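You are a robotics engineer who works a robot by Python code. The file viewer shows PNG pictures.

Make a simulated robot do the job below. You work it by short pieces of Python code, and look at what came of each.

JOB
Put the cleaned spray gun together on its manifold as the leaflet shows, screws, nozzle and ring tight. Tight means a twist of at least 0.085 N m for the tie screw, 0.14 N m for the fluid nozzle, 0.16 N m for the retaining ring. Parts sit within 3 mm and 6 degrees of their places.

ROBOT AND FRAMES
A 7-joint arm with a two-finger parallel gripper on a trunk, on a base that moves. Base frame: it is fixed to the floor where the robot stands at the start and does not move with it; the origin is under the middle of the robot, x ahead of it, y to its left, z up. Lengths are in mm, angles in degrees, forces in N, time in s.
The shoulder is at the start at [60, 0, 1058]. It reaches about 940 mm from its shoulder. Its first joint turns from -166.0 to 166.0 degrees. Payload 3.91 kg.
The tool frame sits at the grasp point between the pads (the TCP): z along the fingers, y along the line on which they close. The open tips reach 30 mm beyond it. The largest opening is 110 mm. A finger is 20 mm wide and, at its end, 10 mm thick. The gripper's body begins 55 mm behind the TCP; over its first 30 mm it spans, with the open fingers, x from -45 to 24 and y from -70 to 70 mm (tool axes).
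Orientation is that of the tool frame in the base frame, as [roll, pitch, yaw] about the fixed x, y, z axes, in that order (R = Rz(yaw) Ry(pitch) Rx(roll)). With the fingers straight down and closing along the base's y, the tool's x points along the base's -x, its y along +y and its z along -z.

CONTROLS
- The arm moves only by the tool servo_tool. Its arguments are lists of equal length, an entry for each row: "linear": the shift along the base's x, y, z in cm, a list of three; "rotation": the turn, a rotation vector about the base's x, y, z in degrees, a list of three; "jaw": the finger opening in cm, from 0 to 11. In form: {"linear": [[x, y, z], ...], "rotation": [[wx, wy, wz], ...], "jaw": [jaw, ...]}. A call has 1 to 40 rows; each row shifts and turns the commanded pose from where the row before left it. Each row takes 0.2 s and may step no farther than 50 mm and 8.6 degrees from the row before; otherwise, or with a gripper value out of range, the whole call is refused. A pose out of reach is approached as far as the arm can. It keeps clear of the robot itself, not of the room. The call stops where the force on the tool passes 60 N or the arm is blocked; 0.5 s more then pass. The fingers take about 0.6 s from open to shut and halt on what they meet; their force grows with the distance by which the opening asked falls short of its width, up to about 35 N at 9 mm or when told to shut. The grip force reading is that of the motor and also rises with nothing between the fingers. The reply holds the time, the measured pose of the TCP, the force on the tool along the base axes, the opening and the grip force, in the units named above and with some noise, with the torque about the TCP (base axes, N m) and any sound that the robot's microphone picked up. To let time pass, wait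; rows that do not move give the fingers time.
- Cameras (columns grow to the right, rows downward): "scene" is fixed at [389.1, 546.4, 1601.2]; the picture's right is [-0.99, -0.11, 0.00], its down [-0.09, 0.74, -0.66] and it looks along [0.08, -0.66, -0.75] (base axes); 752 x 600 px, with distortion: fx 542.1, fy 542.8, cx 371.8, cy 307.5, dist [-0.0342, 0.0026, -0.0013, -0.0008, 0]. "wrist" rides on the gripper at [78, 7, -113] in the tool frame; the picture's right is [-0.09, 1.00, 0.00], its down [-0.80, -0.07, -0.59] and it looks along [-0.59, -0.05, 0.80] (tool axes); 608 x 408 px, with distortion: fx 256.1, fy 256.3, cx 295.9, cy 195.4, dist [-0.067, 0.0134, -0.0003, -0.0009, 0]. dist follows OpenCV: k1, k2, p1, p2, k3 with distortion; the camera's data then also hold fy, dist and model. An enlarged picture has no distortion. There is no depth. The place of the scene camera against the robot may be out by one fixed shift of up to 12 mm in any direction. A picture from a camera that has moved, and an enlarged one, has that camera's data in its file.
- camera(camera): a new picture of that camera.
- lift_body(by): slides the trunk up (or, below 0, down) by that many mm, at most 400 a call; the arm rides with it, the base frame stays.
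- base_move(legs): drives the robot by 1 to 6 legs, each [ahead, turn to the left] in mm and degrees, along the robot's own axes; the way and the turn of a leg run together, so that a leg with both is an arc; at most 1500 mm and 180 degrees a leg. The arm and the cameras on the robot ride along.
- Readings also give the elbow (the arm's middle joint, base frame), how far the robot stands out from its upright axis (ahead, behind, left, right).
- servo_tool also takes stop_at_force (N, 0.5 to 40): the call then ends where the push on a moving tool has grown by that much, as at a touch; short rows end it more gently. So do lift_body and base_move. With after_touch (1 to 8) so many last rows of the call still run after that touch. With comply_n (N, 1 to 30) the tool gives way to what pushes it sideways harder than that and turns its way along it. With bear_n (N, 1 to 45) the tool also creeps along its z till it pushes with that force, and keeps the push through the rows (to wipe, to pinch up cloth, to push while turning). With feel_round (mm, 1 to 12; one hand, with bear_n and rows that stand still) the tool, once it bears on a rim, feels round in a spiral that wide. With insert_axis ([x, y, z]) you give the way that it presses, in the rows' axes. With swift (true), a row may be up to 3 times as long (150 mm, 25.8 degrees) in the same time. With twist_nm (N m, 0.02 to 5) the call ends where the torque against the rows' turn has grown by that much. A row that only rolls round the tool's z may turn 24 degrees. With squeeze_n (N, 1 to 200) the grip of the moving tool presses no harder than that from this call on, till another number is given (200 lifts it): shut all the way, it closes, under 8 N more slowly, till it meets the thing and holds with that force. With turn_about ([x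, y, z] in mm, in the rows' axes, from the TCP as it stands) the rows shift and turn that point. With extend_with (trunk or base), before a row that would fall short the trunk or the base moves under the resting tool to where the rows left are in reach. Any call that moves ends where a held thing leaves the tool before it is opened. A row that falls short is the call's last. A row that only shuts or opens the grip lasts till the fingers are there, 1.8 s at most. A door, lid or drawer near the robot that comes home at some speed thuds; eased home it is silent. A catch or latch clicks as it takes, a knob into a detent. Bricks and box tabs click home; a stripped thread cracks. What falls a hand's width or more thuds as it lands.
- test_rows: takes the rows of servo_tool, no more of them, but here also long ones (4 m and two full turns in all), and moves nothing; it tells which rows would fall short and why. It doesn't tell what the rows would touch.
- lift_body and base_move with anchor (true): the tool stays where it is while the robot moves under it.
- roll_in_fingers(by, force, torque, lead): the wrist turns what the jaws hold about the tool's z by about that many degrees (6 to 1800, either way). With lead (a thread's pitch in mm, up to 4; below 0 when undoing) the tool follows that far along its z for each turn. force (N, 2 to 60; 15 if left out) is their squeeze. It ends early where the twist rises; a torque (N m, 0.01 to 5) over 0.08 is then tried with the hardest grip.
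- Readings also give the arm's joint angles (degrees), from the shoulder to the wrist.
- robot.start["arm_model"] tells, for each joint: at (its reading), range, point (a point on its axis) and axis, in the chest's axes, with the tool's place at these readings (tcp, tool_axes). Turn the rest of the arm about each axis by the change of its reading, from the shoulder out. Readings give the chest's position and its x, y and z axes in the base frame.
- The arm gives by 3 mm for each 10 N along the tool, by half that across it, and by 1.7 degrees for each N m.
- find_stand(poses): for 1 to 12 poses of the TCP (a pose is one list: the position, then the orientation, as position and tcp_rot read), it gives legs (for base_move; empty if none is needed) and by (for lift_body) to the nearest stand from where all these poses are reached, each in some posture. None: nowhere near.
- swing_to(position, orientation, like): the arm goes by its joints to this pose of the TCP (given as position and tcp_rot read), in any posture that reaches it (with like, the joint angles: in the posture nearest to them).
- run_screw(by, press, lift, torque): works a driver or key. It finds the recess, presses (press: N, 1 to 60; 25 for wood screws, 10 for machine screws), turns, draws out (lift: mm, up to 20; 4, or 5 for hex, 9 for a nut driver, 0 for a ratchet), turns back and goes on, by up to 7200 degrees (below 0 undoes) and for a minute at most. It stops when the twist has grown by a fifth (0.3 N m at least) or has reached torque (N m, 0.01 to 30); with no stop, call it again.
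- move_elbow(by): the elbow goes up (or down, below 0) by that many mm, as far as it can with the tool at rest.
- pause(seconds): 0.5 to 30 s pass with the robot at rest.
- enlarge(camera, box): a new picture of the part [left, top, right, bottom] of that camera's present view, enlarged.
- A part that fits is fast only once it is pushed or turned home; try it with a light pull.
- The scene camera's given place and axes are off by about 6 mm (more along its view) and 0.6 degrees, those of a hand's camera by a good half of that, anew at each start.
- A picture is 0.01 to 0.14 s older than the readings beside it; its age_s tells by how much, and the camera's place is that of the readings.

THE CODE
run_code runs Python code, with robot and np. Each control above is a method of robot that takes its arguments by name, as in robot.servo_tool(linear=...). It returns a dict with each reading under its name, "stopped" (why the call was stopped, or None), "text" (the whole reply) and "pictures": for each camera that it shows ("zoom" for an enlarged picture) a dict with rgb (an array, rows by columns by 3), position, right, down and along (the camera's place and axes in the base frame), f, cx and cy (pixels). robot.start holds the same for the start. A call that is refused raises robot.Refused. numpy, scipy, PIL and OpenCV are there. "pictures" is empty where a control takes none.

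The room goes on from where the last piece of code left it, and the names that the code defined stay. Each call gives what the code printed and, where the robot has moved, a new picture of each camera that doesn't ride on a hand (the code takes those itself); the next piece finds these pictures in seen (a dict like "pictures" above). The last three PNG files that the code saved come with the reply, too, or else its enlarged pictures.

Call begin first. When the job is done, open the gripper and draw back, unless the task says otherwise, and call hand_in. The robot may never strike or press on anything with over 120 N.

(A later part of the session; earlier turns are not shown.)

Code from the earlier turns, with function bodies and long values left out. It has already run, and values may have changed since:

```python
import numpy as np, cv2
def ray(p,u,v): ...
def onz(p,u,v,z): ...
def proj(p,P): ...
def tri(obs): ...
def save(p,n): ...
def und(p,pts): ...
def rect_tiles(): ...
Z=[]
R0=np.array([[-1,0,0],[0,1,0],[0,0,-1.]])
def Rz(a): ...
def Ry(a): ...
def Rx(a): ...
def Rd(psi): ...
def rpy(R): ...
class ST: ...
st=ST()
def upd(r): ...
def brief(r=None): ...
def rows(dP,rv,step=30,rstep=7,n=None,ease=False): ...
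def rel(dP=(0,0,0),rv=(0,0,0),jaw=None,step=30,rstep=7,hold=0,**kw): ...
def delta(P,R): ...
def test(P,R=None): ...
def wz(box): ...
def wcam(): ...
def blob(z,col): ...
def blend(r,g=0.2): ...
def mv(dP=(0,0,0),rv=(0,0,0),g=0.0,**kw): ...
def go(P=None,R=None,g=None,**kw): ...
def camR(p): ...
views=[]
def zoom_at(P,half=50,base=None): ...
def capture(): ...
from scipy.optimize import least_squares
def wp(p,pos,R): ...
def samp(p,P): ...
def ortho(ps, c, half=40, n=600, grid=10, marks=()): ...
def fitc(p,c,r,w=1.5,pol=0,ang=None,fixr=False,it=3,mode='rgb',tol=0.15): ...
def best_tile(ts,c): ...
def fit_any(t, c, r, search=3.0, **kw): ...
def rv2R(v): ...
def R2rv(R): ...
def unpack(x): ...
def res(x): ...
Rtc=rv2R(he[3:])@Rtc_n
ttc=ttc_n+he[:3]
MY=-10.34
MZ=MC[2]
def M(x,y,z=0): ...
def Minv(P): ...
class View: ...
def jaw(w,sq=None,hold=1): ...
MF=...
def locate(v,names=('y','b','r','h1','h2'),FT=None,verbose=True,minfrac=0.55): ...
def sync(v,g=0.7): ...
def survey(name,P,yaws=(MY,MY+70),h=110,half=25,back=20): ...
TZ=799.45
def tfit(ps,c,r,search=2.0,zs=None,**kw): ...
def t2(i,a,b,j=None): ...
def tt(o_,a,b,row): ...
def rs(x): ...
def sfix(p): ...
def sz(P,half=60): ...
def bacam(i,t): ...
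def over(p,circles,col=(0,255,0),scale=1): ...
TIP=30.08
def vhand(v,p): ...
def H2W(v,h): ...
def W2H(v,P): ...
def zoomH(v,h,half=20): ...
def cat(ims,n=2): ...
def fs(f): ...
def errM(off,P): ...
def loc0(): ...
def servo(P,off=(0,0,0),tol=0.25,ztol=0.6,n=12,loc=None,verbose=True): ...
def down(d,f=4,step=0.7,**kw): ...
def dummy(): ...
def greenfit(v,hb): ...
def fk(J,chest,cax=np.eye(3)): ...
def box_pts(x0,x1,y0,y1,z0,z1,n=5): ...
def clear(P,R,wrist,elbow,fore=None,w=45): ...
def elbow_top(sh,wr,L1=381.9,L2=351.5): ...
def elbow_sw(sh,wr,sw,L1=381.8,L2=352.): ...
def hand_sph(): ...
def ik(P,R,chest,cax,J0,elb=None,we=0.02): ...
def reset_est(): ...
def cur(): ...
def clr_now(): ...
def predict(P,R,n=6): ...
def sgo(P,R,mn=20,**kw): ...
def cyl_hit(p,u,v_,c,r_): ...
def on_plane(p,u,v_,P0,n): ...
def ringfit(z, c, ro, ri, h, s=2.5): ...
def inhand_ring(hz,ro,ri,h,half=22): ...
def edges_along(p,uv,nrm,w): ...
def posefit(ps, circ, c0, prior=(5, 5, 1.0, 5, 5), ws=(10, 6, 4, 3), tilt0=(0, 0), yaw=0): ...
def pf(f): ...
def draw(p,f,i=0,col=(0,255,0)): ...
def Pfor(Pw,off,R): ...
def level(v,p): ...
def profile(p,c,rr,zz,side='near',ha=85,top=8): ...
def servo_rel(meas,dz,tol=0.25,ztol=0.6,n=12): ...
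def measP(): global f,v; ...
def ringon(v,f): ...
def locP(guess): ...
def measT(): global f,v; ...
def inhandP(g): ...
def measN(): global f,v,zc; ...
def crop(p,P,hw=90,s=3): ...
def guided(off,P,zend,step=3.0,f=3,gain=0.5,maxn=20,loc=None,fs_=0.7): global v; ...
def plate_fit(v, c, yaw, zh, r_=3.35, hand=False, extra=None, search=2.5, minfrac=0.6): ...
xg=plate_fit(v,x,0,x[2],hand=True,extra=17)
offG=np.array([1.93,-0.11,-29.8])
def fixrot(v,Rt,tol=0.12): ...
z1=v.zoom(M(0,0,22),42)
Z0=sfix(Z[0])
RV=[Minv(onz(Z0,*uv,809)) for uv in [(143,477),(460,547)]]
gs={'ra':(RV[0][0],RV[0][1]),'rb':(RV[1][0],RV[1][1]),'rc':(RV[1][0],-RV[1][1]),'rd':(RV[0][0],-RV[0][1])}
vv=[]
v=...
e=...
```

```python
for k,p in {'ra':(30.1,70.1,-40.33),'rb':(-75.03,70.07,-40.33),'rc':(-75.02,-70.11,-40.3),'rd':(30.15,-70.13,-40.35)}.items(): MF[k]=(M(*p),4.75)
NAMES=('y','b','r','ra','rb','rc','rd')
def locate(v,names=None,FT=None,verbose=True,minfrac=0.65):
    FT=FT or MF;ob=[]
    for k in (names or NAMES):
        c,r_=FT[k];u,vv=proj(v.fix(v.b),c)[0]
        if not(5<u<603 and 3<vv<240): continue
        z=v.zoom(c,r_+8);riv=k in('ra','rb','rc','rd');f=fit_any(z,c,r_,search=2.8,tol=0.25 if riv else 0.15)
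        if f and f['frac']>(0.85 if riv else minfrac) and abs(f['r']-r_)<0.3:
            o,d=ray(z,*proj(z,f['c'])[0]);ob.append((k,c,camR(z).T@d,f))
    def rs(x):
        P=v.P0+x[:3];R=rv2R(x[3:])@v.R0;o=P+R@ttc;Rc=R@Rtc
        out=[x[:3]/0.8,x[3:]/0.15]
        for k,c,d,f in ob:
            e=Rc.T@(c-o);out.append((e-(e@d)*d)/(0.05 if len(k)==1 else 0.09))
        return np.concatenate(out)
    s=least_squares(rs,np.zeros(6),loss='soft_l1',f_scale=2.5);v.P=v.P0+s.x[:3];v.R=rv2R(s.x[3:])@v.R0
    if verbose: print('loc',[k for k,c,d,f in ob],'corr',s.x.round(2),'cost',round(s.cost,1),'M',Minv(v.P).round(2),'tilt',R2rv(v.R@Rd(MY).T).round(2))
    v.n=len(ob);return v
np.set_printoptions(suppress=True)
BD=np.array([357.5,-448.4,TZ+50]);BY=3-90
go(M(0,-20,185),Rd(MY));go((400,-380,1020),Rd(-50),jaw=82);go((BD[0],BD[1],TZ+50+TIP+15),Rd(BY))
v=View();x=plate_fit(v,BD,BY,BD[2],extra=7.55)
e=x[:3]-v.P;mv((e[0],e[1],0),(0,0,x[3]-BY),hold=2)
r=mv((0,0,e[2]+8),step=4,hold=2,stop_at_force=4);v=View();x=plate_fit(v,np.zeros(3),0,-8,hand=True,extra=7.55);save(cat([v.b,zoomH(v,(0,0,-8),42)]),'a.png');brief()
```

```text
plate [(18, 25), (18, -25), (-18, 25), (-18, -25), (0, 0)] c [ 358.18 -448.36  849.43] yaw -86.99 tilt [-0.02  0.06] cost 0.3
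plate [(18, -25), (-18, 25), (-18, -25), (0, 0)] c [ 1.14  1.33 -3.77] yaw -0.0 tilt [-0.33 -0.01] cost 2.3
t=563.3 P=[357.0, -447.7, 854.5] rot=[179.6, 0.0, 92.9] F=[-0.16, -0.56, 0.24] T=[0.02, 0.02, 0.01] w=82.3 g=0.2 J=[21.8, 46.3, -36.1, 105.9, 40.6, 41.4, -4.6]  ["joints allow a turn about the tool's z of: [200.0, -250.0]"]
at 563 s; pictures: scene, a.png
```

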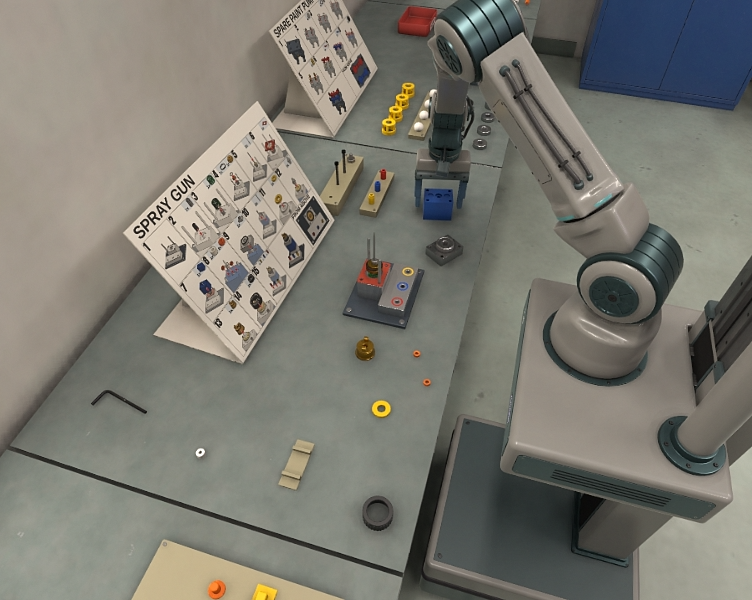

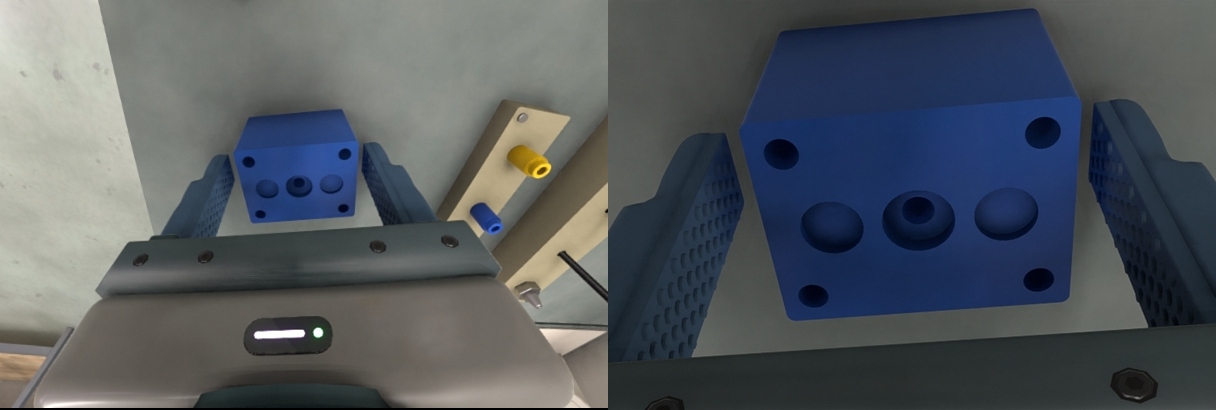

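```python
d=v.R@R0.T@np.array([0.9,1.2,0]);mv((d[0],d[1],4.0),hold=3);v=View();x=plate_fit(v,np.zeros(3),0,-8,hand=True,extra=7.55,search=3.5)
jaw(0,sq=200,hold=3);brief();v=View();x=plate_fit(v,x,0,x[2],hand=True,extra=7.55)
mv((0,0,40),step=5,hold=3);brief();v=View();xb=plate_fit(v,x,0,x[2],hand=True,extra=7.55);save(zoomH(v,(0,0,-18),48),'a.png')
```

```text
plate [(18, 25), (18, -25), (-18, 25), (-18, -25), (0, 0)] c [ 0.15  0.14 -7.8 ] yaw 0.01 tilt [-0.27 -0.02] cost 0.2
t=565.4 P=[357.3, -448.4, 857.6] rot=[179.6, 0.0, 93.0] F=[-0.24, -0.2, 0.37] T=[-0.02, 0.06, 0.01] w=63.9 g=35.1 J=[21.6, 46.0, -36.4, 105.6, 40.2, 41.9, -4.2]  ["joints allow a turn about the tool's z of: [190.0, -250.0]"]
plate [(18, 25), (18, -25), (-18, 25), (-18, -25), (0, 0)] c [ 0.13 -0.06 -7.7 ] yaw 0.01 tilt [-0.28  0.05] cost 0.0
t=567.7 P=[358.1, -448.4, 897.5] rot=[179.6, -0.1, 93.0] F=[0.0, 0.53, -3.26] T=[-0.01, 0.01, -0.01] w=63.9 g=34.2 J=[19.6, 42.1, -39.3, 105.2, 36.7, 46.0, -1.6]  ["joints allow a turn about the tool's z of: [190.0, -250.0]"]
plate [(18, 25), (18, -25), (-18, 25), (-18, -25), (0, 0)] c [ 0.11 -0.08 -7.64] yaw 0.01 tilt [-0.24  0.  ] cost 0.2
at 568 s; pictures: scene, a.png
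```

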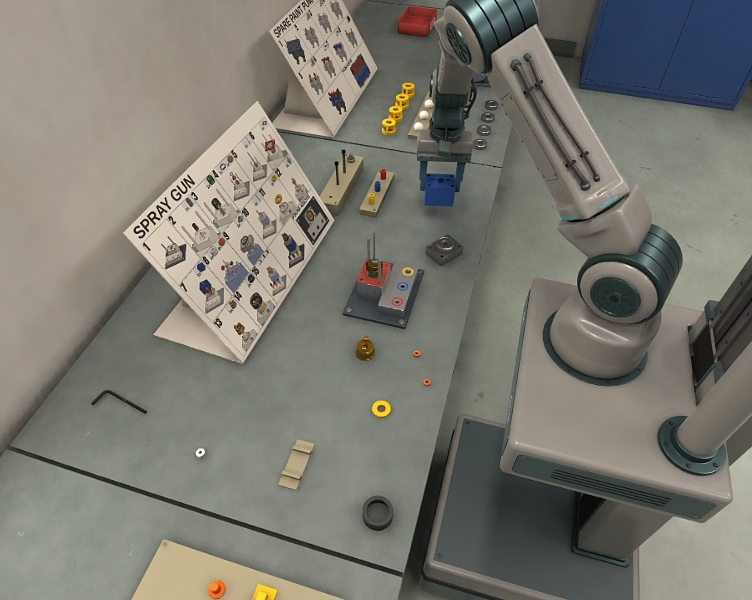

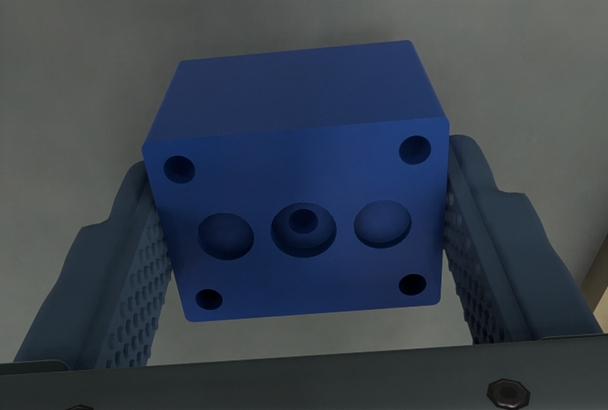

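```python
offB=np.array([0.11,-0.29,-57.6]);RB=Rz(MY)@rv2R([0.24,0,0])@R0
go((st.C[0],st.C[1],1045));go(M(0,0,190),RB);v=locate(View());sync(v);print(fixrot(v,RB))
v=servo(M(0,0,110),offB,tol=0.8,ztol=2)
r=mv((0,0,-36),step=4,hold=2,stop_at_force=3);v=locate(View());print(fixrot(v,RB))
v=servo(M(0,0,68),offB,tol=0.35);print(R2rv(v.R@RB.T).round(2))
e,r=guided(offB,M(0,0,0),52,step=3,f=4,gain=0.4)
save(cat([v.zoom(M(0,0,90),50),sz(M(0,0,55),30)]),'a.png')
```

```text
loc ['y', 'b', 'r', 'ra', 'rb', 'rc'] corr [ 0.17 -1.1  -0.55 -0.01  0.02 -0.05] cost 2.2 M [ -0.48  -1.88 188.48] tilt [0.43 0.05 0.02]
[-0.19 -0.09 -0.02]
servo [[1.04, 1.94, -20.81], '..5..', [-0.71, 0.42, 0.02], [0.17, 0.46, -0.93]] n 6
loc ['y', 'b', 'r', 'ra', 'rb', 'rc'] corr [-0.65  0.28 -0.28  0.02  0.01 -0.01] cost 0.6 M [ -0.95   0.04 132.27] tilt [ 0.07  0.01 -0.01]
[ 0.16 -0.06  0.01]
servo [[0.46, 0.11, -6.47], [0.26, 0.08, -0.83], [0.12, 0.03, 0.3]] n 6
[-0.19  0.04 -0.01]
  [-0.06 -0.   67.74] -> [-0.41, 0.22, -2.95]  
  [ 0.8   0.08 64.71] -> [0.15, -0.09, -3.62]  
  [ 0.33  0.07 60.92] -> [-0.14, 0.34, -3.61]  
  [-0.16 -0.14 57.95] -> [-0.05, -0.28, -3.24]  
  [ 0.23  0.39 55.58] -> [-0.42, -1.54, -2.74]  
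at [-0.09  0.33 52.07]
at 589 s; pictures: scene, a.png
```

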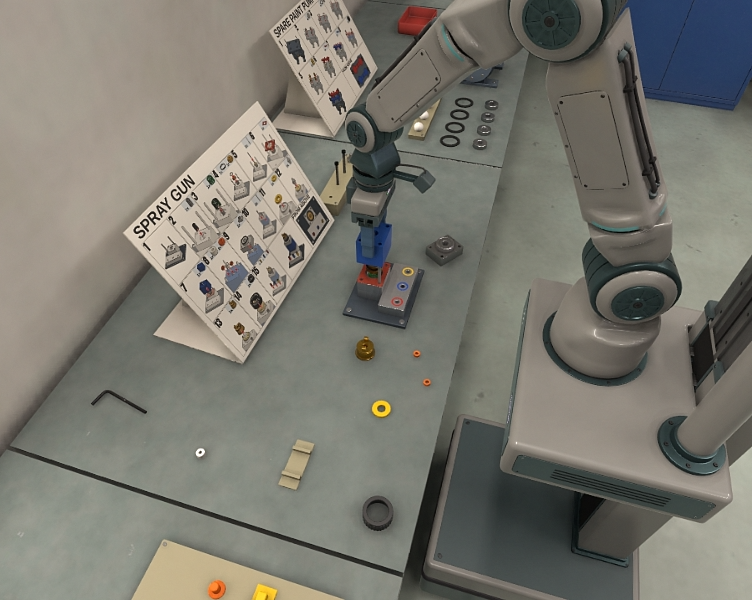

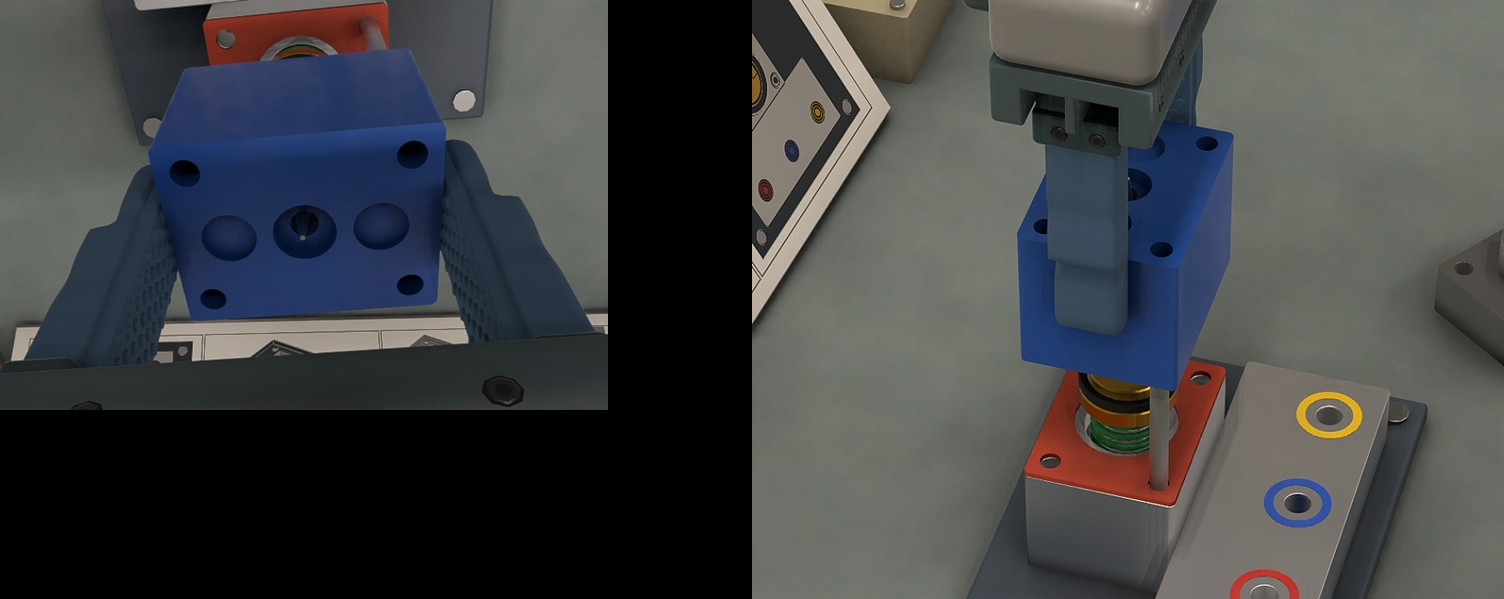

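```python
e,r=guided(offB,M(0,0,0),27,step=5,f=5,gain=0.4)
if r is None: e,r=guided(offB,M(0,0,0),0.5,step=2.5,f=5,gain=0.4,fs_=0.6)
brief();save(cat([v.zoom(M(0,0,50),50),sz(M(0,0,45),30)]),'a.png')
```

```text
[-0.09  0.34 52.08] -> [-0.88, 0.09, -3.34]  
  [ 0.5   0.28 47.21] -> [-0.19, -0.17, -3.26]  
  [-0.08  0.34 43.55] -> [-0.14, -2.53, -2.6]  
  [ 0.39  0.26 37.92] -> [0.14, -2.45, -3.34]  
  [-0.2   0.42 32.78] -> [0.23, 0.65, -3.05]  
  [ 0.32 -0.36 28.82] -> [0.65, -1.22, -2.69]  
at [-0.23  0.42 26.71]
  [-0.23  0.42 26.71] -> [-0.44, -0.83, -1.81]  
  [-0.03  0.35 24.1 ] -> [-0.2, -0.1, -2.1] STOP 
stopped at [-0.35 -0.18 23.33]
t=604.8 P=[476.4, -189.9, 930.8] rot=[179.6, -0.2, 169.7] F=[-0.2, -0.1, -2.1] T=[-0.02, 0.02, -0.01] w=63.9 g=34.8 J=[-7.4, 24.5, -25.7, 121.8, 17.8, 37.4, -30.7] STOP:stopped in row 6: the force on the tool changed by as much as was asked; the commanded pose now lies on the row's line, as far along as the tool got ["joints allow a turn about the tool's z of: [240.0, -220.0]", "stopped in row 6: the force on the tool changed by as much as was asked; the commanded pose now lies on the row's line, as far along as the tool got"]
at 605 s; pictures: scene, a.png
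```

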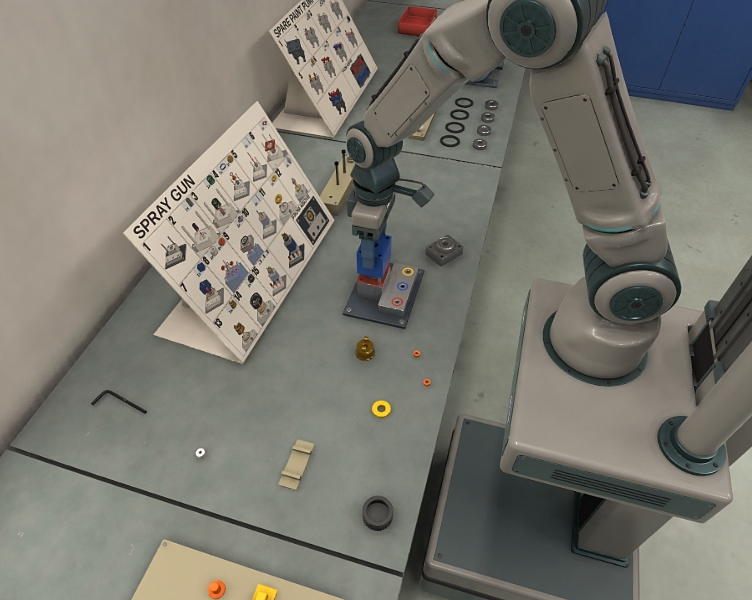

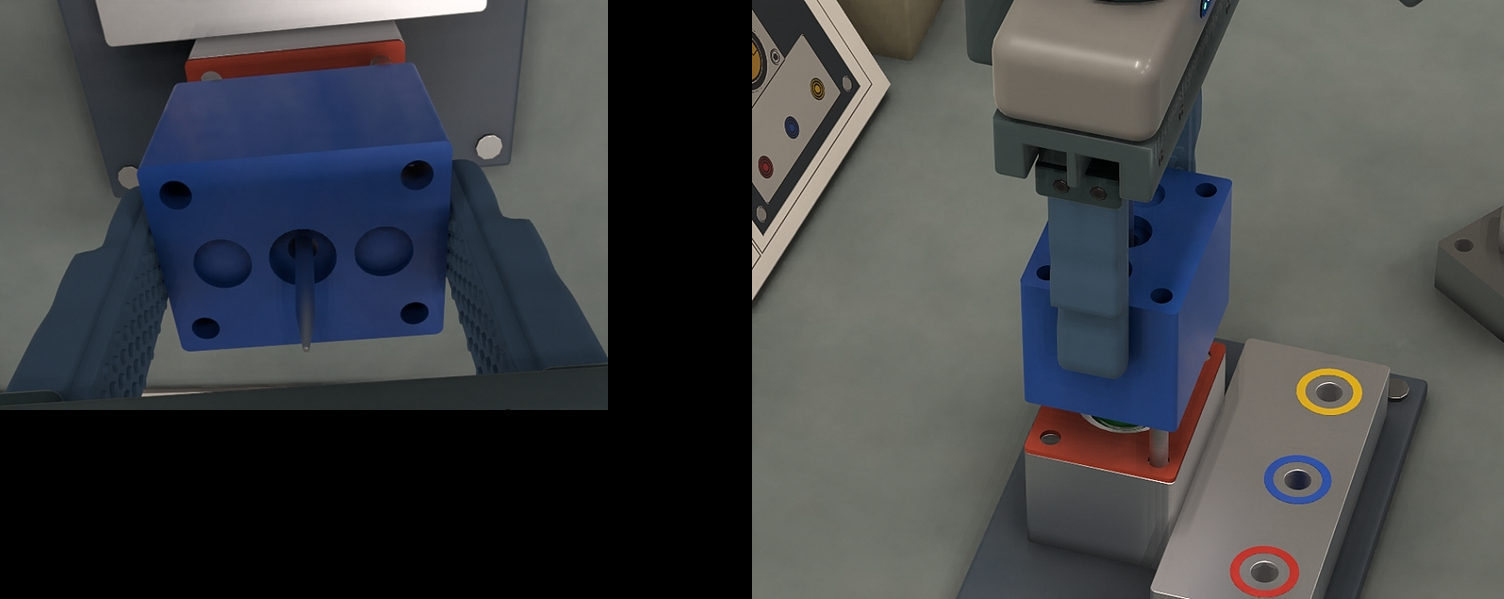

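```python
v=locate(View());zw=v.zoom(M(0,0,90),18)
cw=crop(zw,M(0,0,88),190,2)
x=plate_fit(v,M(0,0,73.3),MY,MZ+73.3,extra=7.55);print(Minv(x[:3]).round(2))
im=over(cw,[(M(0,0,105),0.6),(M(0,0,95),2),(M(0,0,85),2),(M(0,0,75),2),(M(0,0,69.3),3.35)])
save(im,'a.png')
```

```text
loc ['y', 'b', 'r', 'ra', 'rb', 'rc'] corr [-0.21 -0.2  -0.2   0.04  0.02  0.  ] cost 0.8 M [-0.26 -0.34 80.93] tilt [0.4  0.1  0.02]
plate [(18, 25), (18, -25), (-18, 25), (-18, -25), (0, 0)] c [ 475.41 -190.39  922.53] yaw -10.35 tilt [0.1  0.14] cost 0.2
[-0.15 -0.36 73.21]
at 605 s; pictures: a.png
```

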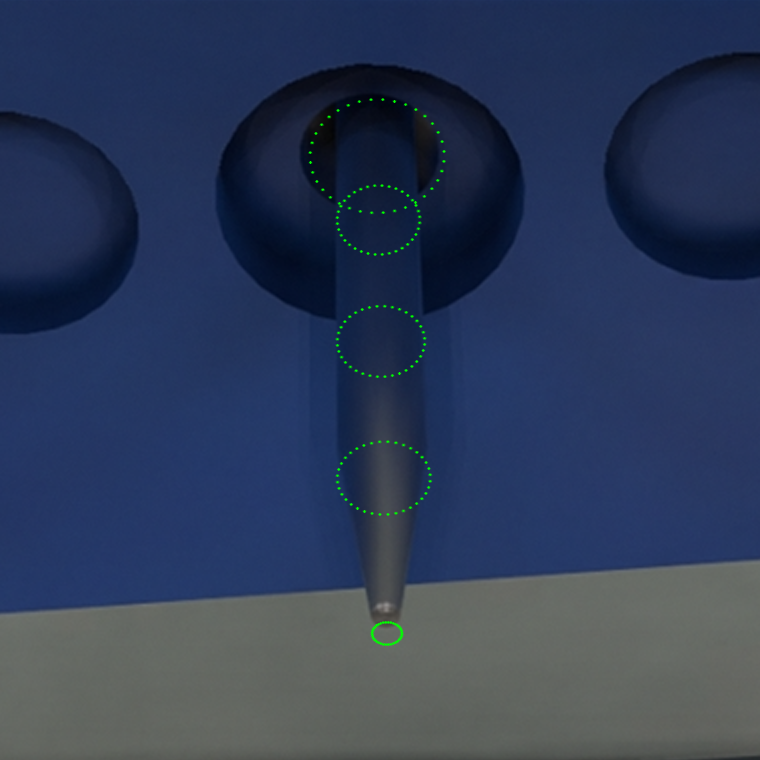

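```python
for k,(dx,dy) in enumerate([(-0.2,0.0),(-0.3,0.1),(0.0,0.0)]):
    v=servo(M(dx,dy,24.6),offB,tol=0.17,ztol=0.6,n=14)
    r=down(3.0,3.5,step=0.4);v,e=errM(offB,M(0,0,0));print(e.round(2))
    if e[2]<22.6: break
dummy()
```

```text
servo [[0.16, 0.22, 1.27], '..14..', [-0.27, 0.27, 0.25], [-0.29, 0.31, 0.23]] n 6
down 3.0 -> [476.4, -190.5, 929.6] F [-0.22, 0.43, -3.08] w 63.9  []
[ 0.31 -0.29 22.03]
at 617 s; pictures: scene, a.png
```

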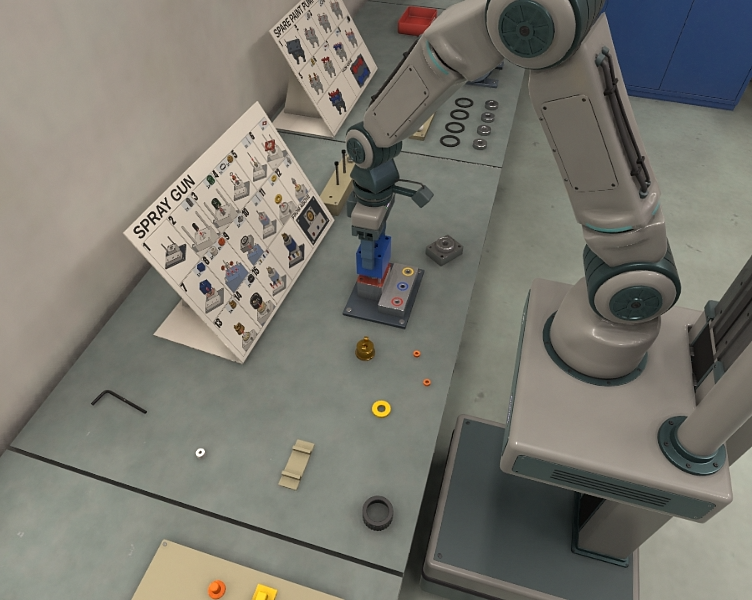

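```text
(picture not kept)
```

```python
e,r=guided(offB,M(0,0,0),0.5,step=2.5,f=5,gain=0.4,fs_=0.6)
brief();save(cat([v.zoom(M(0,0,40),50),sz(M(0,0,35),30)]),'a.png')
```

```text
[ 0.31 -0.29 22.03] -> [1.21, 2.93, -0.46]  
  [ 0.22 -0.19 19.96] -> [0.2, 0.6, -3.1] STOP 
stopped at [ 0.2  -0.1  19.48]
t=619.8 P=[476.7, -190.4, 928.0] rot=[179.2, -0.3, 169.6] F=[0.2, 0.6, -3.1] T=[0.0, 0.0, 0.0] w=63.9 g=34.7 J=[-6.7, 25.1, -25.1, 121.8, 18.4, 37.2, -31.2] STOP:stopped in row 5: the force on the tool changed by as much as was asked; the commanded pose now lies on the row's line, as far along as the tool got ["joints allow a turn about the tool's z of: [240.0, -220.0]", "stopped in row 5: the force on the tool changed by as much as was asked; the commanded pose now lies on the row's line, as far along as the tool got"]
at 620 s; pictures: scene, a.png
```

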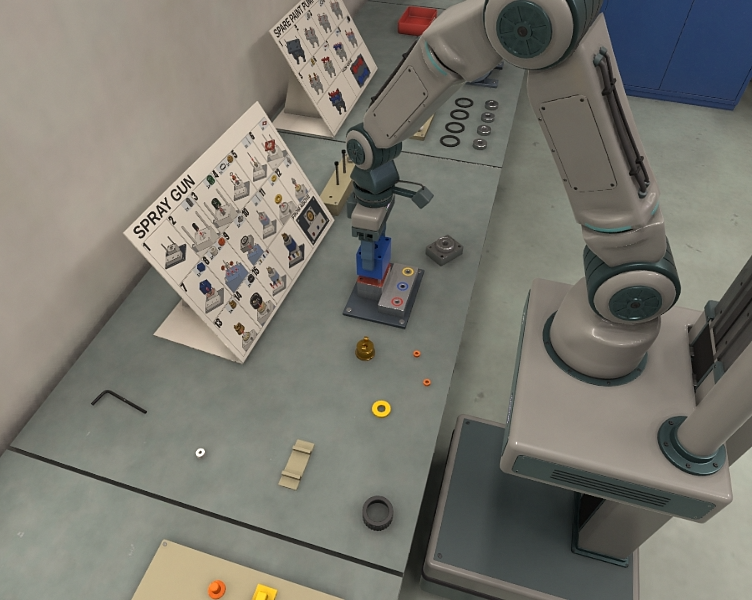

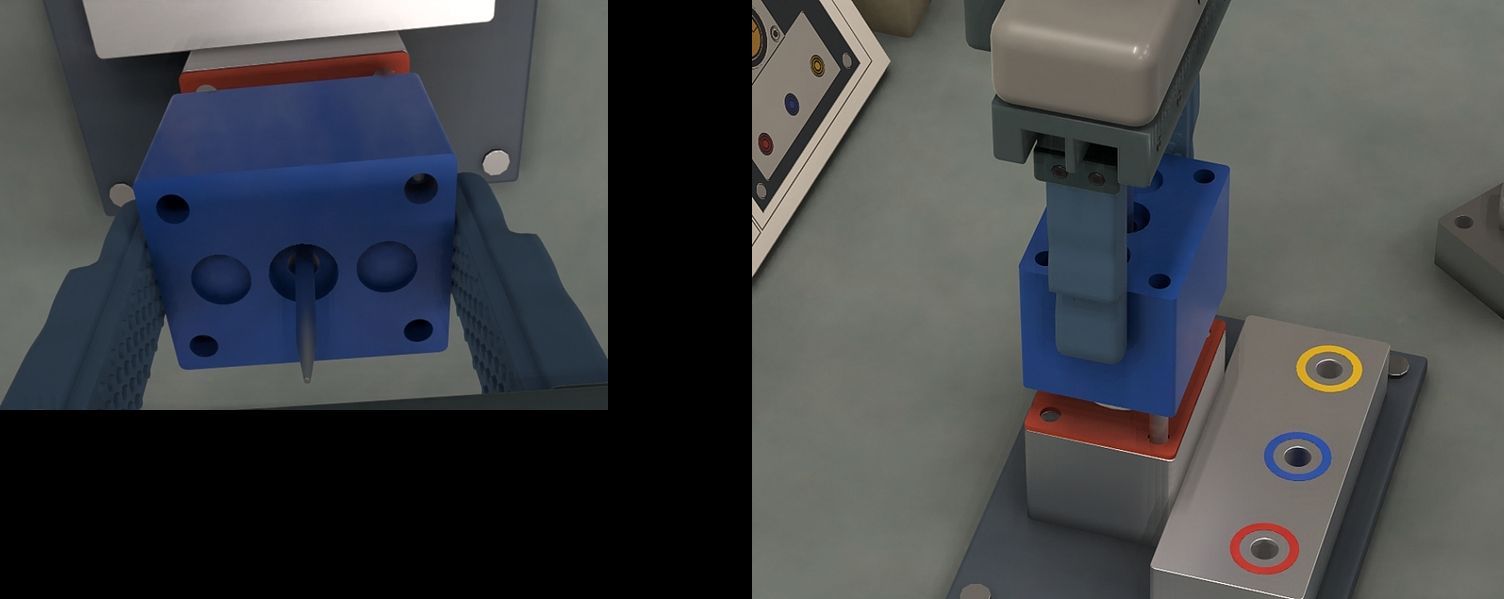

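```python
e,r=guided(offB,M(0,0,0),0.5,step=2.5,f=8,gain=0.4,fs_=0.6)
brief();save(cat([v.zoom(M(0,0,40),50),sz(M(0,0,35),30)]),'a.png')
```

```text
[ 0.2  -0.1  19.47] -> [0.19, -1.3, -2.98]  
  [-0.24  0.38 16.87] -> [1.53, -0.36, -3.09]  
  [-0.32 -0.09 15.6 ] -> [0.01, 2.12, -3.7]  
  [-0.27 -0.33 11.91] -> [-0.15, 0.48, -2.65]  
  [ 0.31 -0.49 10.08] -> [-0.04, 0.5, -2.66]  
  [ 0.02 -0.43  6.96] -> [-0.42, -0.04, -3.01]  
  [ 0.31 -0.38  4.34] -> [-0.82, -0.19, -2.75]  
  [ 0.34 -0.22  2.38] -> [0.27, -0.01, 4.82] STOP 
stopped at [ 0.36 -0.11  1.98]
t=632.6 P=[476.9, -190.6, 909.2] rot=[179.8, -0.1, 169.8] F=[0.27, -0.01, 4.82] T=[0.01, -0.06, -0.04] w=63.9 g=34.7 J=[-5.9, 27.0, -23.9, 122.4, 19.5, 34.3, -32.0] STOP:stopped in row 6: the force on the tool changed by as much as was asked; the commanded pose now lies on the row's line, as far along as the tool got ["joints allow a turn about the tool's z of: [250.0, -220.0]", "stopped in row 6: the force on the tool changed by as much as was asked; the commanded pose now lies on the row's line, as far along as the tool got"]
at 633 s; pictures: scene, a.png
```

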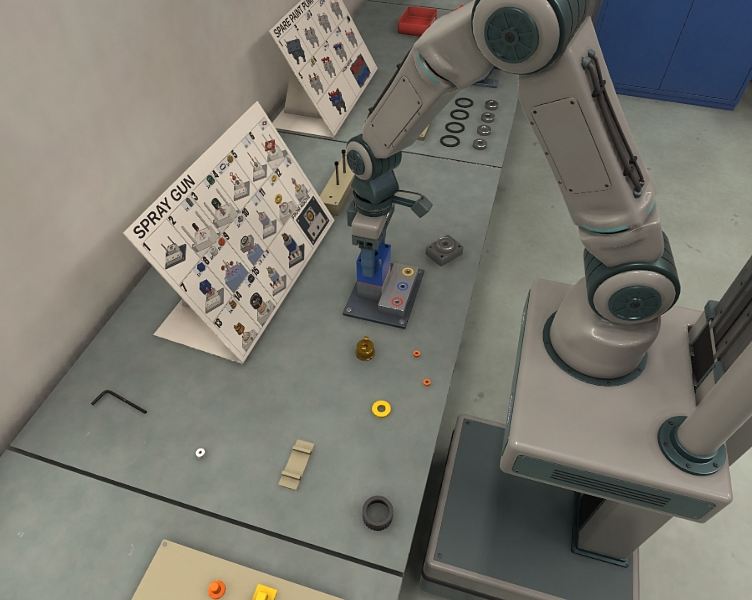

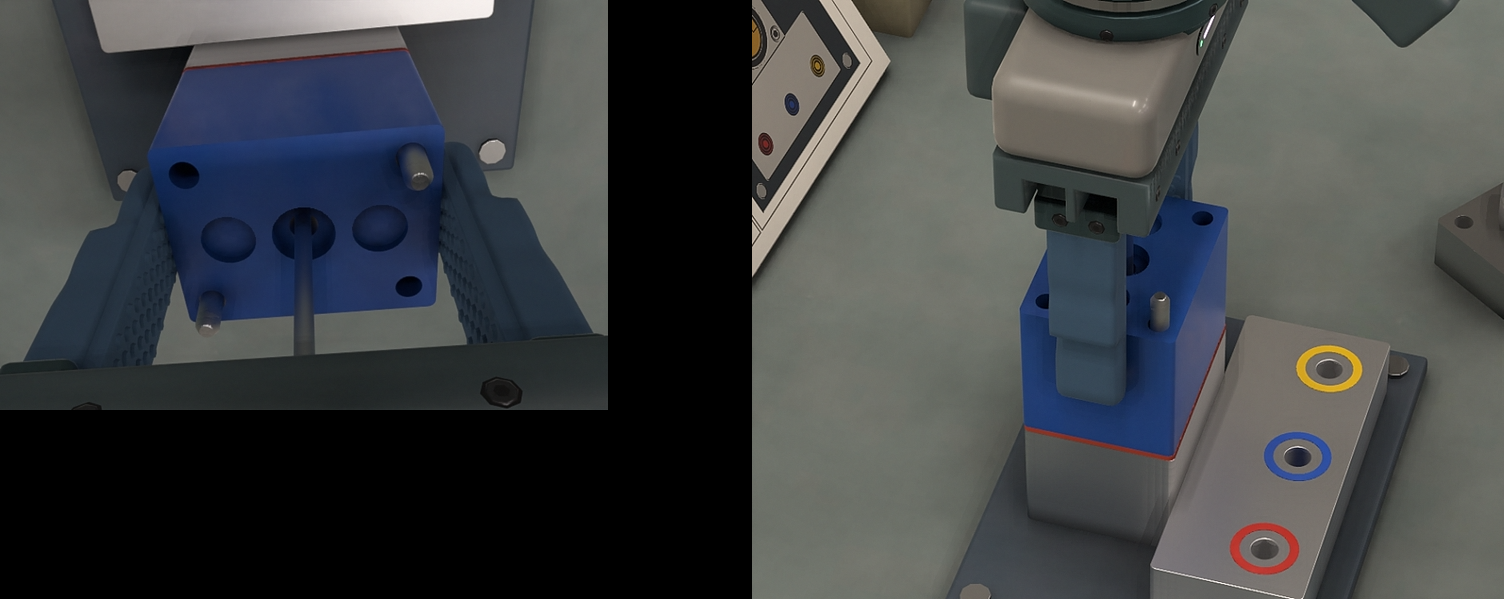

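```python
def nudge(off,P,tol=0.15,n=10,fz=(-1,3)):
    global v
    for i in range(n):
        v=loc0();e=P-H2W(v,off);Fm=np.array(upd(robot.pause(seconds=0.5)).get('mean force'))
        print(e.round(2),Fm)
        if np.linalg.norm(e[:2])<tol and fz[0]<Fm[2]<fz[1]+3 and np.linalg.norm(Fm[:2])<1.5: break
        dz=0.3*(Fm[2]-np.mean(fz))*0.6
        mv((e[0]*0.8+0.08*Fm[0],e[1]*0.8+0.08*Fm[1],float(np.clip(dz,-0.6,1.5))),hold=2)
    return e
e=nudge(offB,M(0,0,2),tol=0.18,fz=(-2.8,0.5))
jaw(78,hold=3);v=loc0();x=plate_fit(v,M(0,0,52),MY,MZ+52,extra=7.55,minfrac=0.5);print(Minv(x[:3]).round(2))
mv((0,0,40),step=6);go(M(0,0,175),step=15);v=locate(View());x=plate_fit(v,M(0,0,52),MY,MZ+52,extra=7.55,minfrac=0.5);print(Minv(x[:3]).round(2))
save(cat([v.zoom(M(0,0,60),42),sz(M(0,0,50),30)]),'a.png')
```

```text
[-0.36  0.11  0.02] [ 0.11  0.16 -2.36]
[-0.18  0.07 -0.03] [ 0.63  0.6  -3.05]
[0.16 0.01 0.01] [-0.15  0.49  0.05]
plate [(18, 25), (18, -25), (-18, 25), (-18, -25), (0, 0)] c [ 475.4  -190.09  901.45] yaw -10.29 tilt [ 0.06 -0.04] cost 7.4
[-0.21 -0.07 52.12]
loc ['y', 'b', 'r', 'ra', 'rb', 'rc', 'rd'] corr [ 0.23  0.97 -0.16 -0.    0.03  0.  ] cost 1.7 M [  0.25   1.74 174.54] tilt [0.24 0.02 0.05]
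plate [(18, 25), (18, -25), (-18, 25), (-18, -25), (0, 0)] c [ 475.44 -190.06  901.58] yaw -10.26 tilt [0.58 0.32] cost 4.5
[-0.17 -0.02 52.25]
at 640 s; pictures: scene, a.png
```

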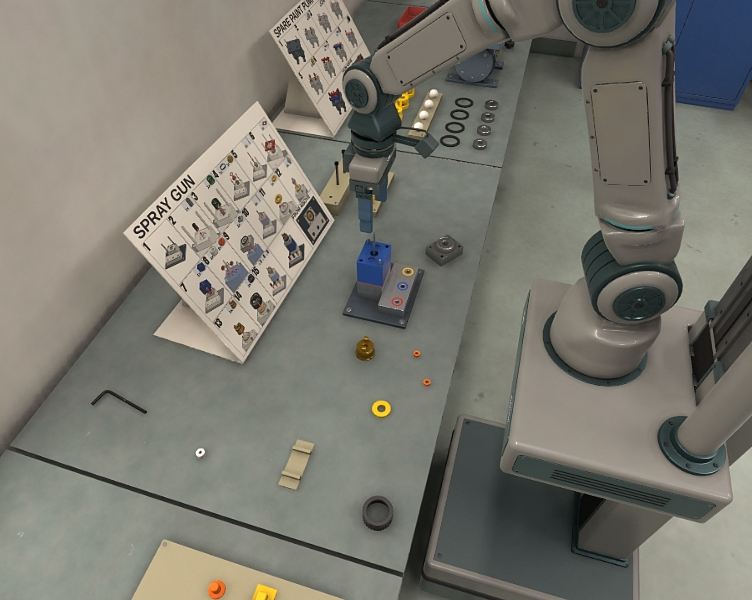

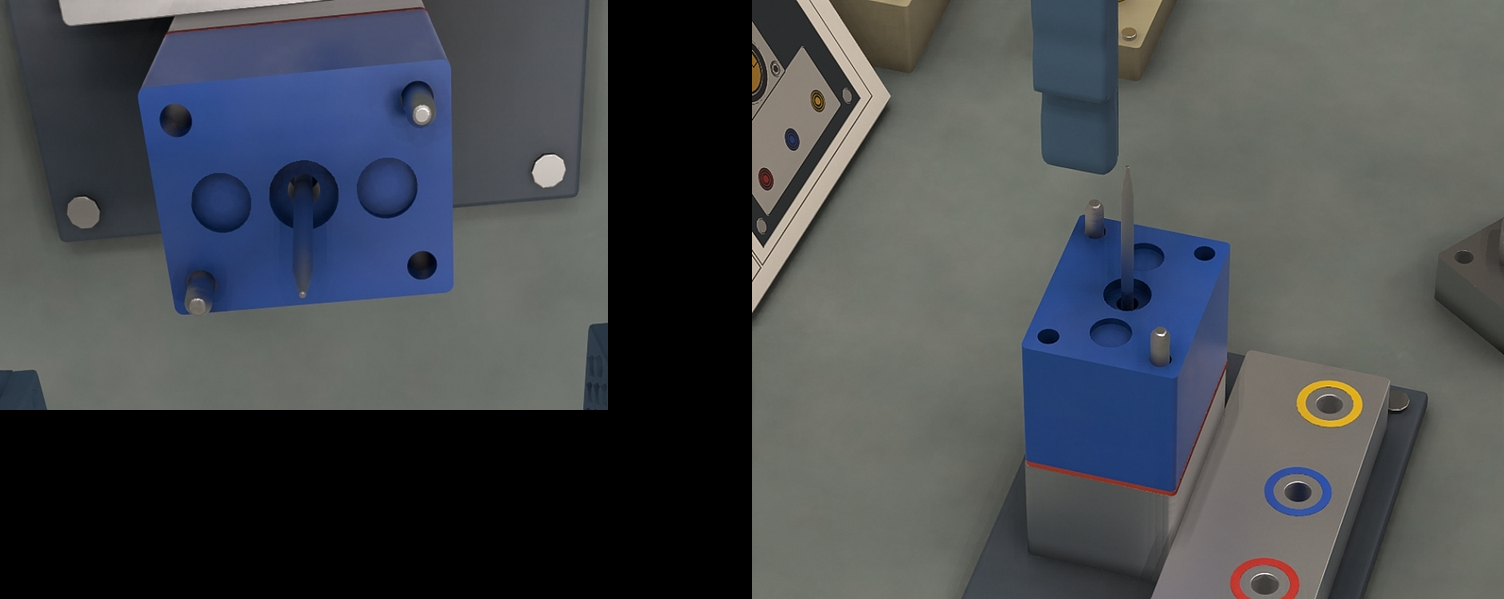

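```python
for y,r_ in ((18,6.6),(-18,6.6),(0,7.55)):
    z=v.zoom(M(0,y,52),12);f=fit_any(z,M(-0.18,y,52.1),r_,1);print(y,Minv(f['c']).round(2),round(f['r'],2),profile(z,f['c'],np.arange(r_-.15,r_+.16,.05),np.arange(-8,1,.1),side='far',ha=60,top=3))
RS=Rd(MY-57)
O1=np.array([381,-40,TZ+5]);O2=np.array([360,20,TZ+5])
print(test((372,-10,900),RS),test((360,20,830),RS))
go(M(-40,100,175),RS,jaw=24);go((385,-30,910));v=View();za=[v.zoom(O1,12),v.zoom(O2,12)]
go((375,-15,910),Rd(MY+10));v=View();zb=[v.zoom(O1,12),v.zoom(O2,12)];brief()
for i,O in enumerate((O1,O2)): print(tfit([za[i],zb[i]],O,6,4),tfit([za[i],zb[i]],O,2.8,4))
save(cat(za+zb),'a.png')
```

```text
18 [-0.04 17.97 52.1 ] 6.56 [(6.5, 0.2, 5.75), (6.45, -2.2, 3.0)]
-18 [ -0.03 -18.04  52.1 ] 6.56 [(6.5, 0.2, 4.87), (6.45, -4.7, 2.02)]
0 [-0.05 -0.02 52.1 ] 7.56 [(7.65, -0.3, 3.8), (7.4, -8.0, 1.4), (7.4, -6.4, 1.36)]
would fall short: row 8 (row 8: joint 4 at its end (1 is at the shoulder); short by 11.0 mm and 2.0 degrees; the last pose is in reach with the trunk moved by -50.0 mm; with extend_with the robot looks for a place from which the rows are in reach) would fall short: row 7, 8 (row 7: joint 4 at its end (1 is at the shoulder); short by 17.0 mm and 3.0 degrees; the last pose is in reach with the trunk moved by 100.0 mm; with extend_with the robot looks for a place from which the rows are in reach)
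t=646.6 P=[375.8, -14.8, 910.0] rot=[-179.8, -0.2, 179.6] F=[0.23, -0.34, -0.02] T=[0.0, 0.02, 0.02] w=23.7 g=0.1 J=[-21.7, 11.8, -11.3, 146.7, 5.7, 22.0, -4.6]  ["joints allow a turn about the tool's z of: [240.0, -240.0]"]
(array([381.95, -39.96, 803.59]), [np.float64(6.01), np.float64(6.01)], [1.0, 1.0], [0.29, 0.29]) (array([381.94, -39.96, 803.63]), [np.float64(2.96), np.float64(2.96)], [1.0, 1.0], [0.3, 0.3])
(array([360.82,  19.83, 803.63]), [np.float64(6.01), np.float64(6.01)], [1.0, 1.0], [0.31, 0.31]) (array([360.82,  19.83, 803.65]), [np.float64(2.97), np.float64(2.97)], [1.0, 1.0], [0.31, 0.31])
at 647 s; pictures: scene, a.png
```

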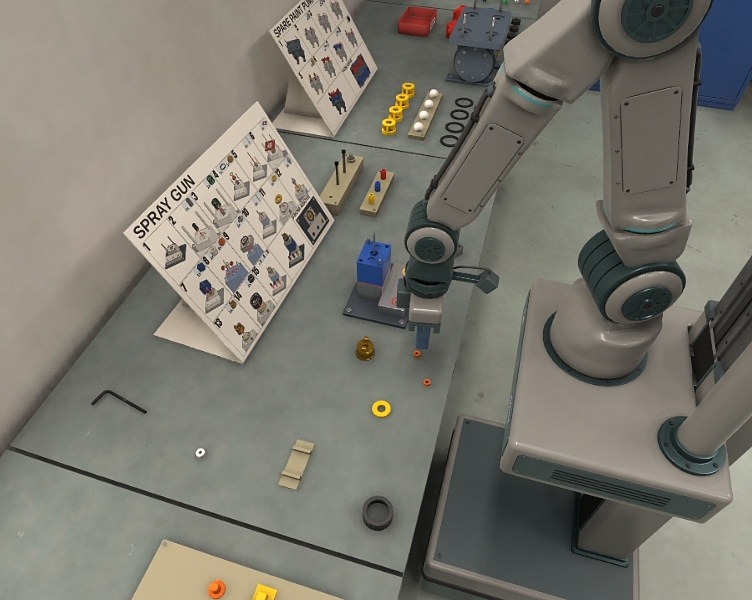

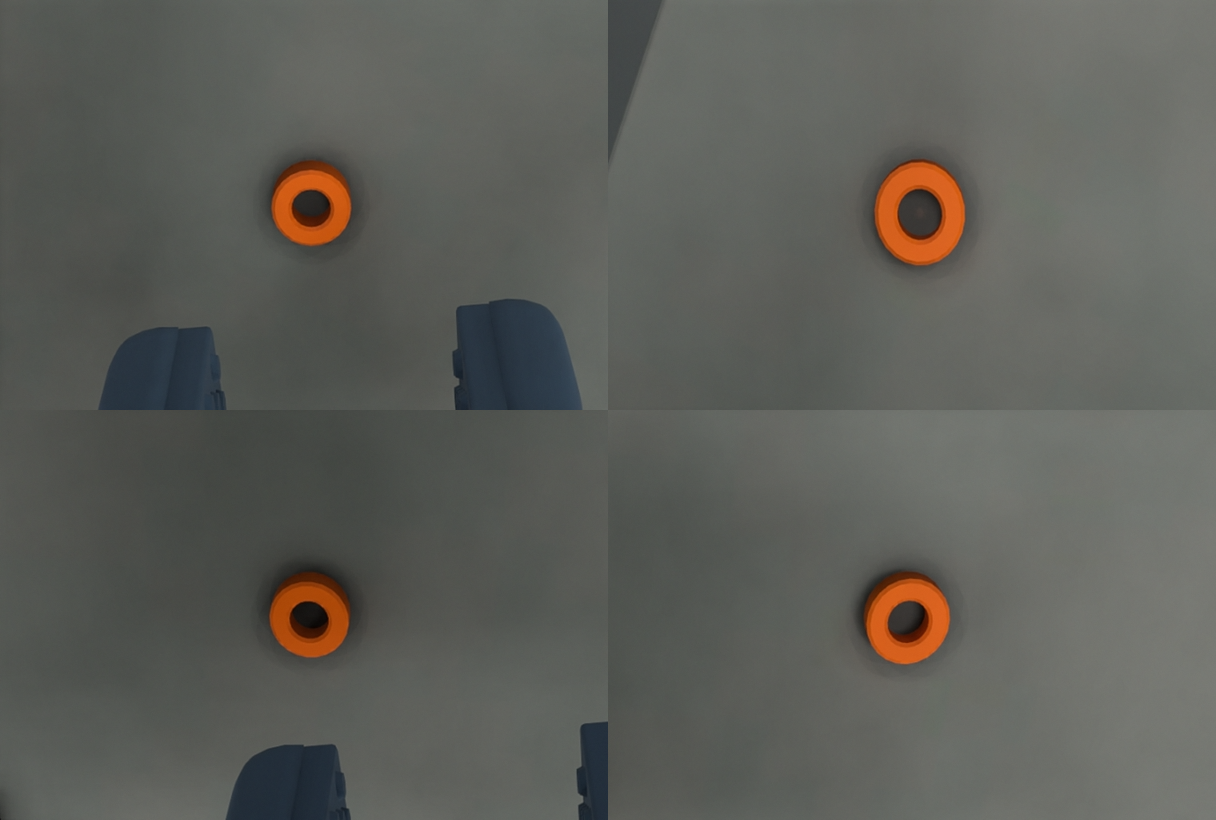

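```python
go((400,-20,960))
r=upd(robot.base_move(legs=[[-55,0]]));print(r['robot x, y, heading'],r['stopped']);reset_est()
O1=np.array([381.95,-39.96,TZ+5]);O2=np.array([360.8,19.83,TZ+5])
SC=[(6.0,-0.5,'far',80),(6.0,-4.5,'near',80),(3.0,-0.5,'near',80)]
def pick_small(O,circ,h,tipz,R,w_open,sq,half=13,xoff=0.0):
    global v
    go((O[0],O[1],TZ+TIP+h+25),R,jaw=w_open,squeeze_n=200);go((O[0],O[1],TZ+TIP+h+4),step=8)
    v=View();z=v.zoom(O,half);f0=fit_any(z,O+[0,0,circ[0][1]],circ[0][0],4);f=posefit(z,circ,f0['c']-[0,0,circ[0][1]],prior=(5,5,0.1,.01,.01),ws=(6,4,3));print(pf(f))
    e=f['c']-H2W(v,(xoff,-0.1,0));mv((e[0],e[1],0),hold=2)
    r=down(h+9,2.2,step=0.8)
    if not r['stopped']: print('no touch');return None
    if tipz>0.3: mv((0,0,tipz+0.5),hold=2,step=1)
    v=View();g=np.array([xoff,0,-TIP+h-tipz]);z=zoomH(v,g,half);f0=fit_any(z,g+[0,0,circ[0][1]],circ[0][0],4)
    f=posefit(z,circ,f0['c']-[0,0,circ[0][1]],prior=(5,5,2,.01,.01),ws=(6,4,3));print('open',pf(f))
    jaw(0,sq=sq,hold=3);print('w',st.r['width'],st.r['gripper_force'])
    mv((0,0,20),step=4,hold=2)
    v=View();z2=zoomH(v,f['c'],half);f2=posefit(z2,circ,(f['c'][0],-0.1,f['c'][2]),prior=(5,5,3,8,8),ws=(10,6,4,3));print('held',pf(f2))
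    save(cat([draw(z,f),draw(z2,f2)]),'a.png');return f2
fo1=pick_small(O1,SC,5,1.5,Rd(MY-20),22,8);brief()
```

```text
[-15.4, 3.2, -10.3] None
c=[381.6  -39.62 804.45] tilt=[0. 0.] frac=1.0 sd=0.21
down 14 -> [382.3, -40.3, 829.4] F [-0.7, -0.4, 0.6] w 22.1 STOP stopped in row 14: the force on the tool changed by as much as was ask []
open c=[  0.76   0.14 -27.53] tilt=[-0.  0.] frac=1.0 sd=0.19
w 10.5 15.5
held c=[  1.01  -0.14 -28.43] tilt=[-0.1 -0.6] frac=0.86 sd=0.26
t=659.3 P=[381.8, -38.2, 851.2] rot=[179.9, 0.0, 149.6] F=[-0.11, 0.05, -0.03] T=[-0.03, -0.02, -0.03] w=10.5 g=15.7 J=[-15.1, 27.4, -11.2, 137.0, 18.3, 16.8, 7.5]  ["joints allow a turn about the tool's z of: [210.0, -260.0]"]
at 659 s; pictures: scene, a.png
```

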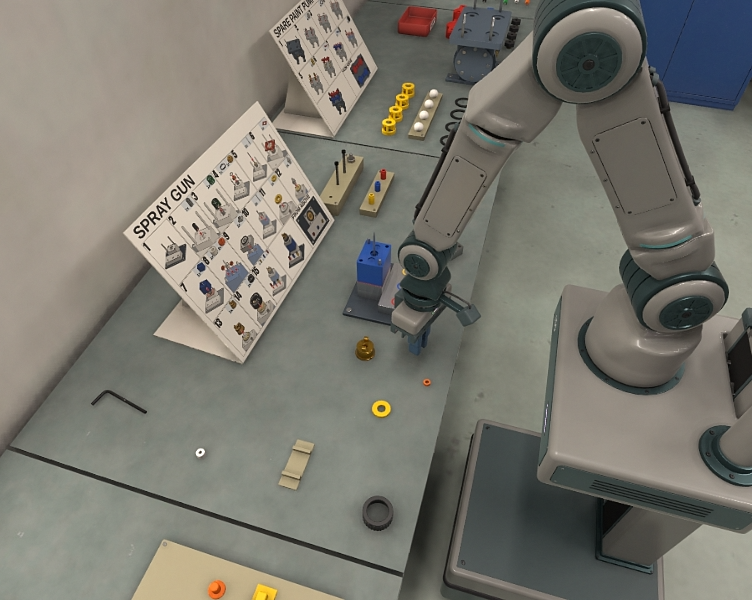

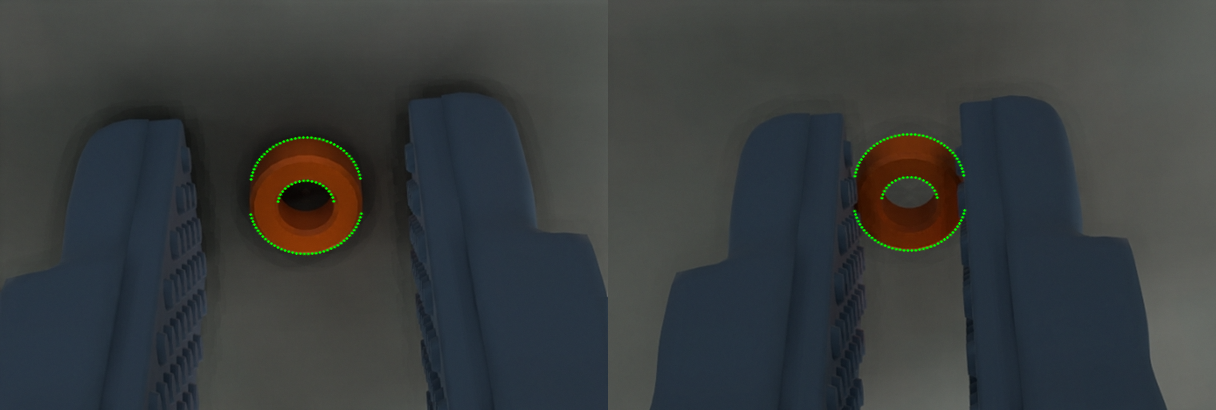

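```python
def place_seal(off,y,yaw):
    global v
    R=Rd(yaw);T=M(-0.1,y,52.1)
    go((st.C[0],st.C[1],1010));go(Pfor(T+[0,0,70],off,R),R);v=locate(View());sync(v);fixrot(v,R)
    v=servo(T+[0,0,56],off,tol=0.6,ztol=2,n=5)
    e,r=guided(off,T,16,step=20,f=3,gain=0.6,fs_=3)
    if r is None: e,r=guided(off,T,3,step=7,f=3,gain=0.6,fs_=1.5)
    if r is not None: return
    v=servo(T+[0,0,1.3],off,tol=0.3,n=12)
    r=down(4.5,3,step=0.5);v,e=errM(off,T);print(e.round(2))
    save(cat([v.zoom(T,24),sz(T,30)]),'a.png')
offS=np.array([0.55,-0.14,-32.6])
place_seal(offS,18,MY-55)
```

```text
loc ['y', 'b', 'r', 'ra', 'rb'] corr [ 0.65  0.48 -0.23  0.05 -0.07 -0.04] cost 1.0 M [  0.5   19.84 155.66] tilt [  0.12   0.04 -55.18]
servo [[-1.01, -1.34, -14.75], '..5..', [0.34, 0.76, 0.43], [-0.57, 0.78, 0.62]] n 5
  [ 0.56 -0.72 55.4 ] -> [-0.09, -0.25, -0.05]  
  [ 1.43 -0.98 34.31] -> [0.3, 0.35, 0.0]  
  [ 0.86  1.09 17.18] -> [-0.23, -0.1, -0.4]  
  [-0.01  1.01 17.18] -> [0.23, -0.52, 0.35]  
at [ 0.25  0.06 16.04]
  [ 0.25  0.06 16.04] -> [0.19, 0.07, -0.33]  
  [-0.96  0.15  7.83] -> [0.03, 0.09, -0.03]  
at [ 0.53 -0.42  3.05]
servo [[-0.53, 0.41, -1.75], '..8..', [0.03, 0.27, -1.05], [0.02, 0.19, 0.06]] n 5
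down 4.5 -> [477.0, -171.1, 934.8] F [-0.6, -0.5, 0.2] w 10.5 STOP stopped in row 7: the force on the tool changed by as much as was aske []
[-0.67  0.29 -0.05]
at 682 s; pictures: scene, a.png
```

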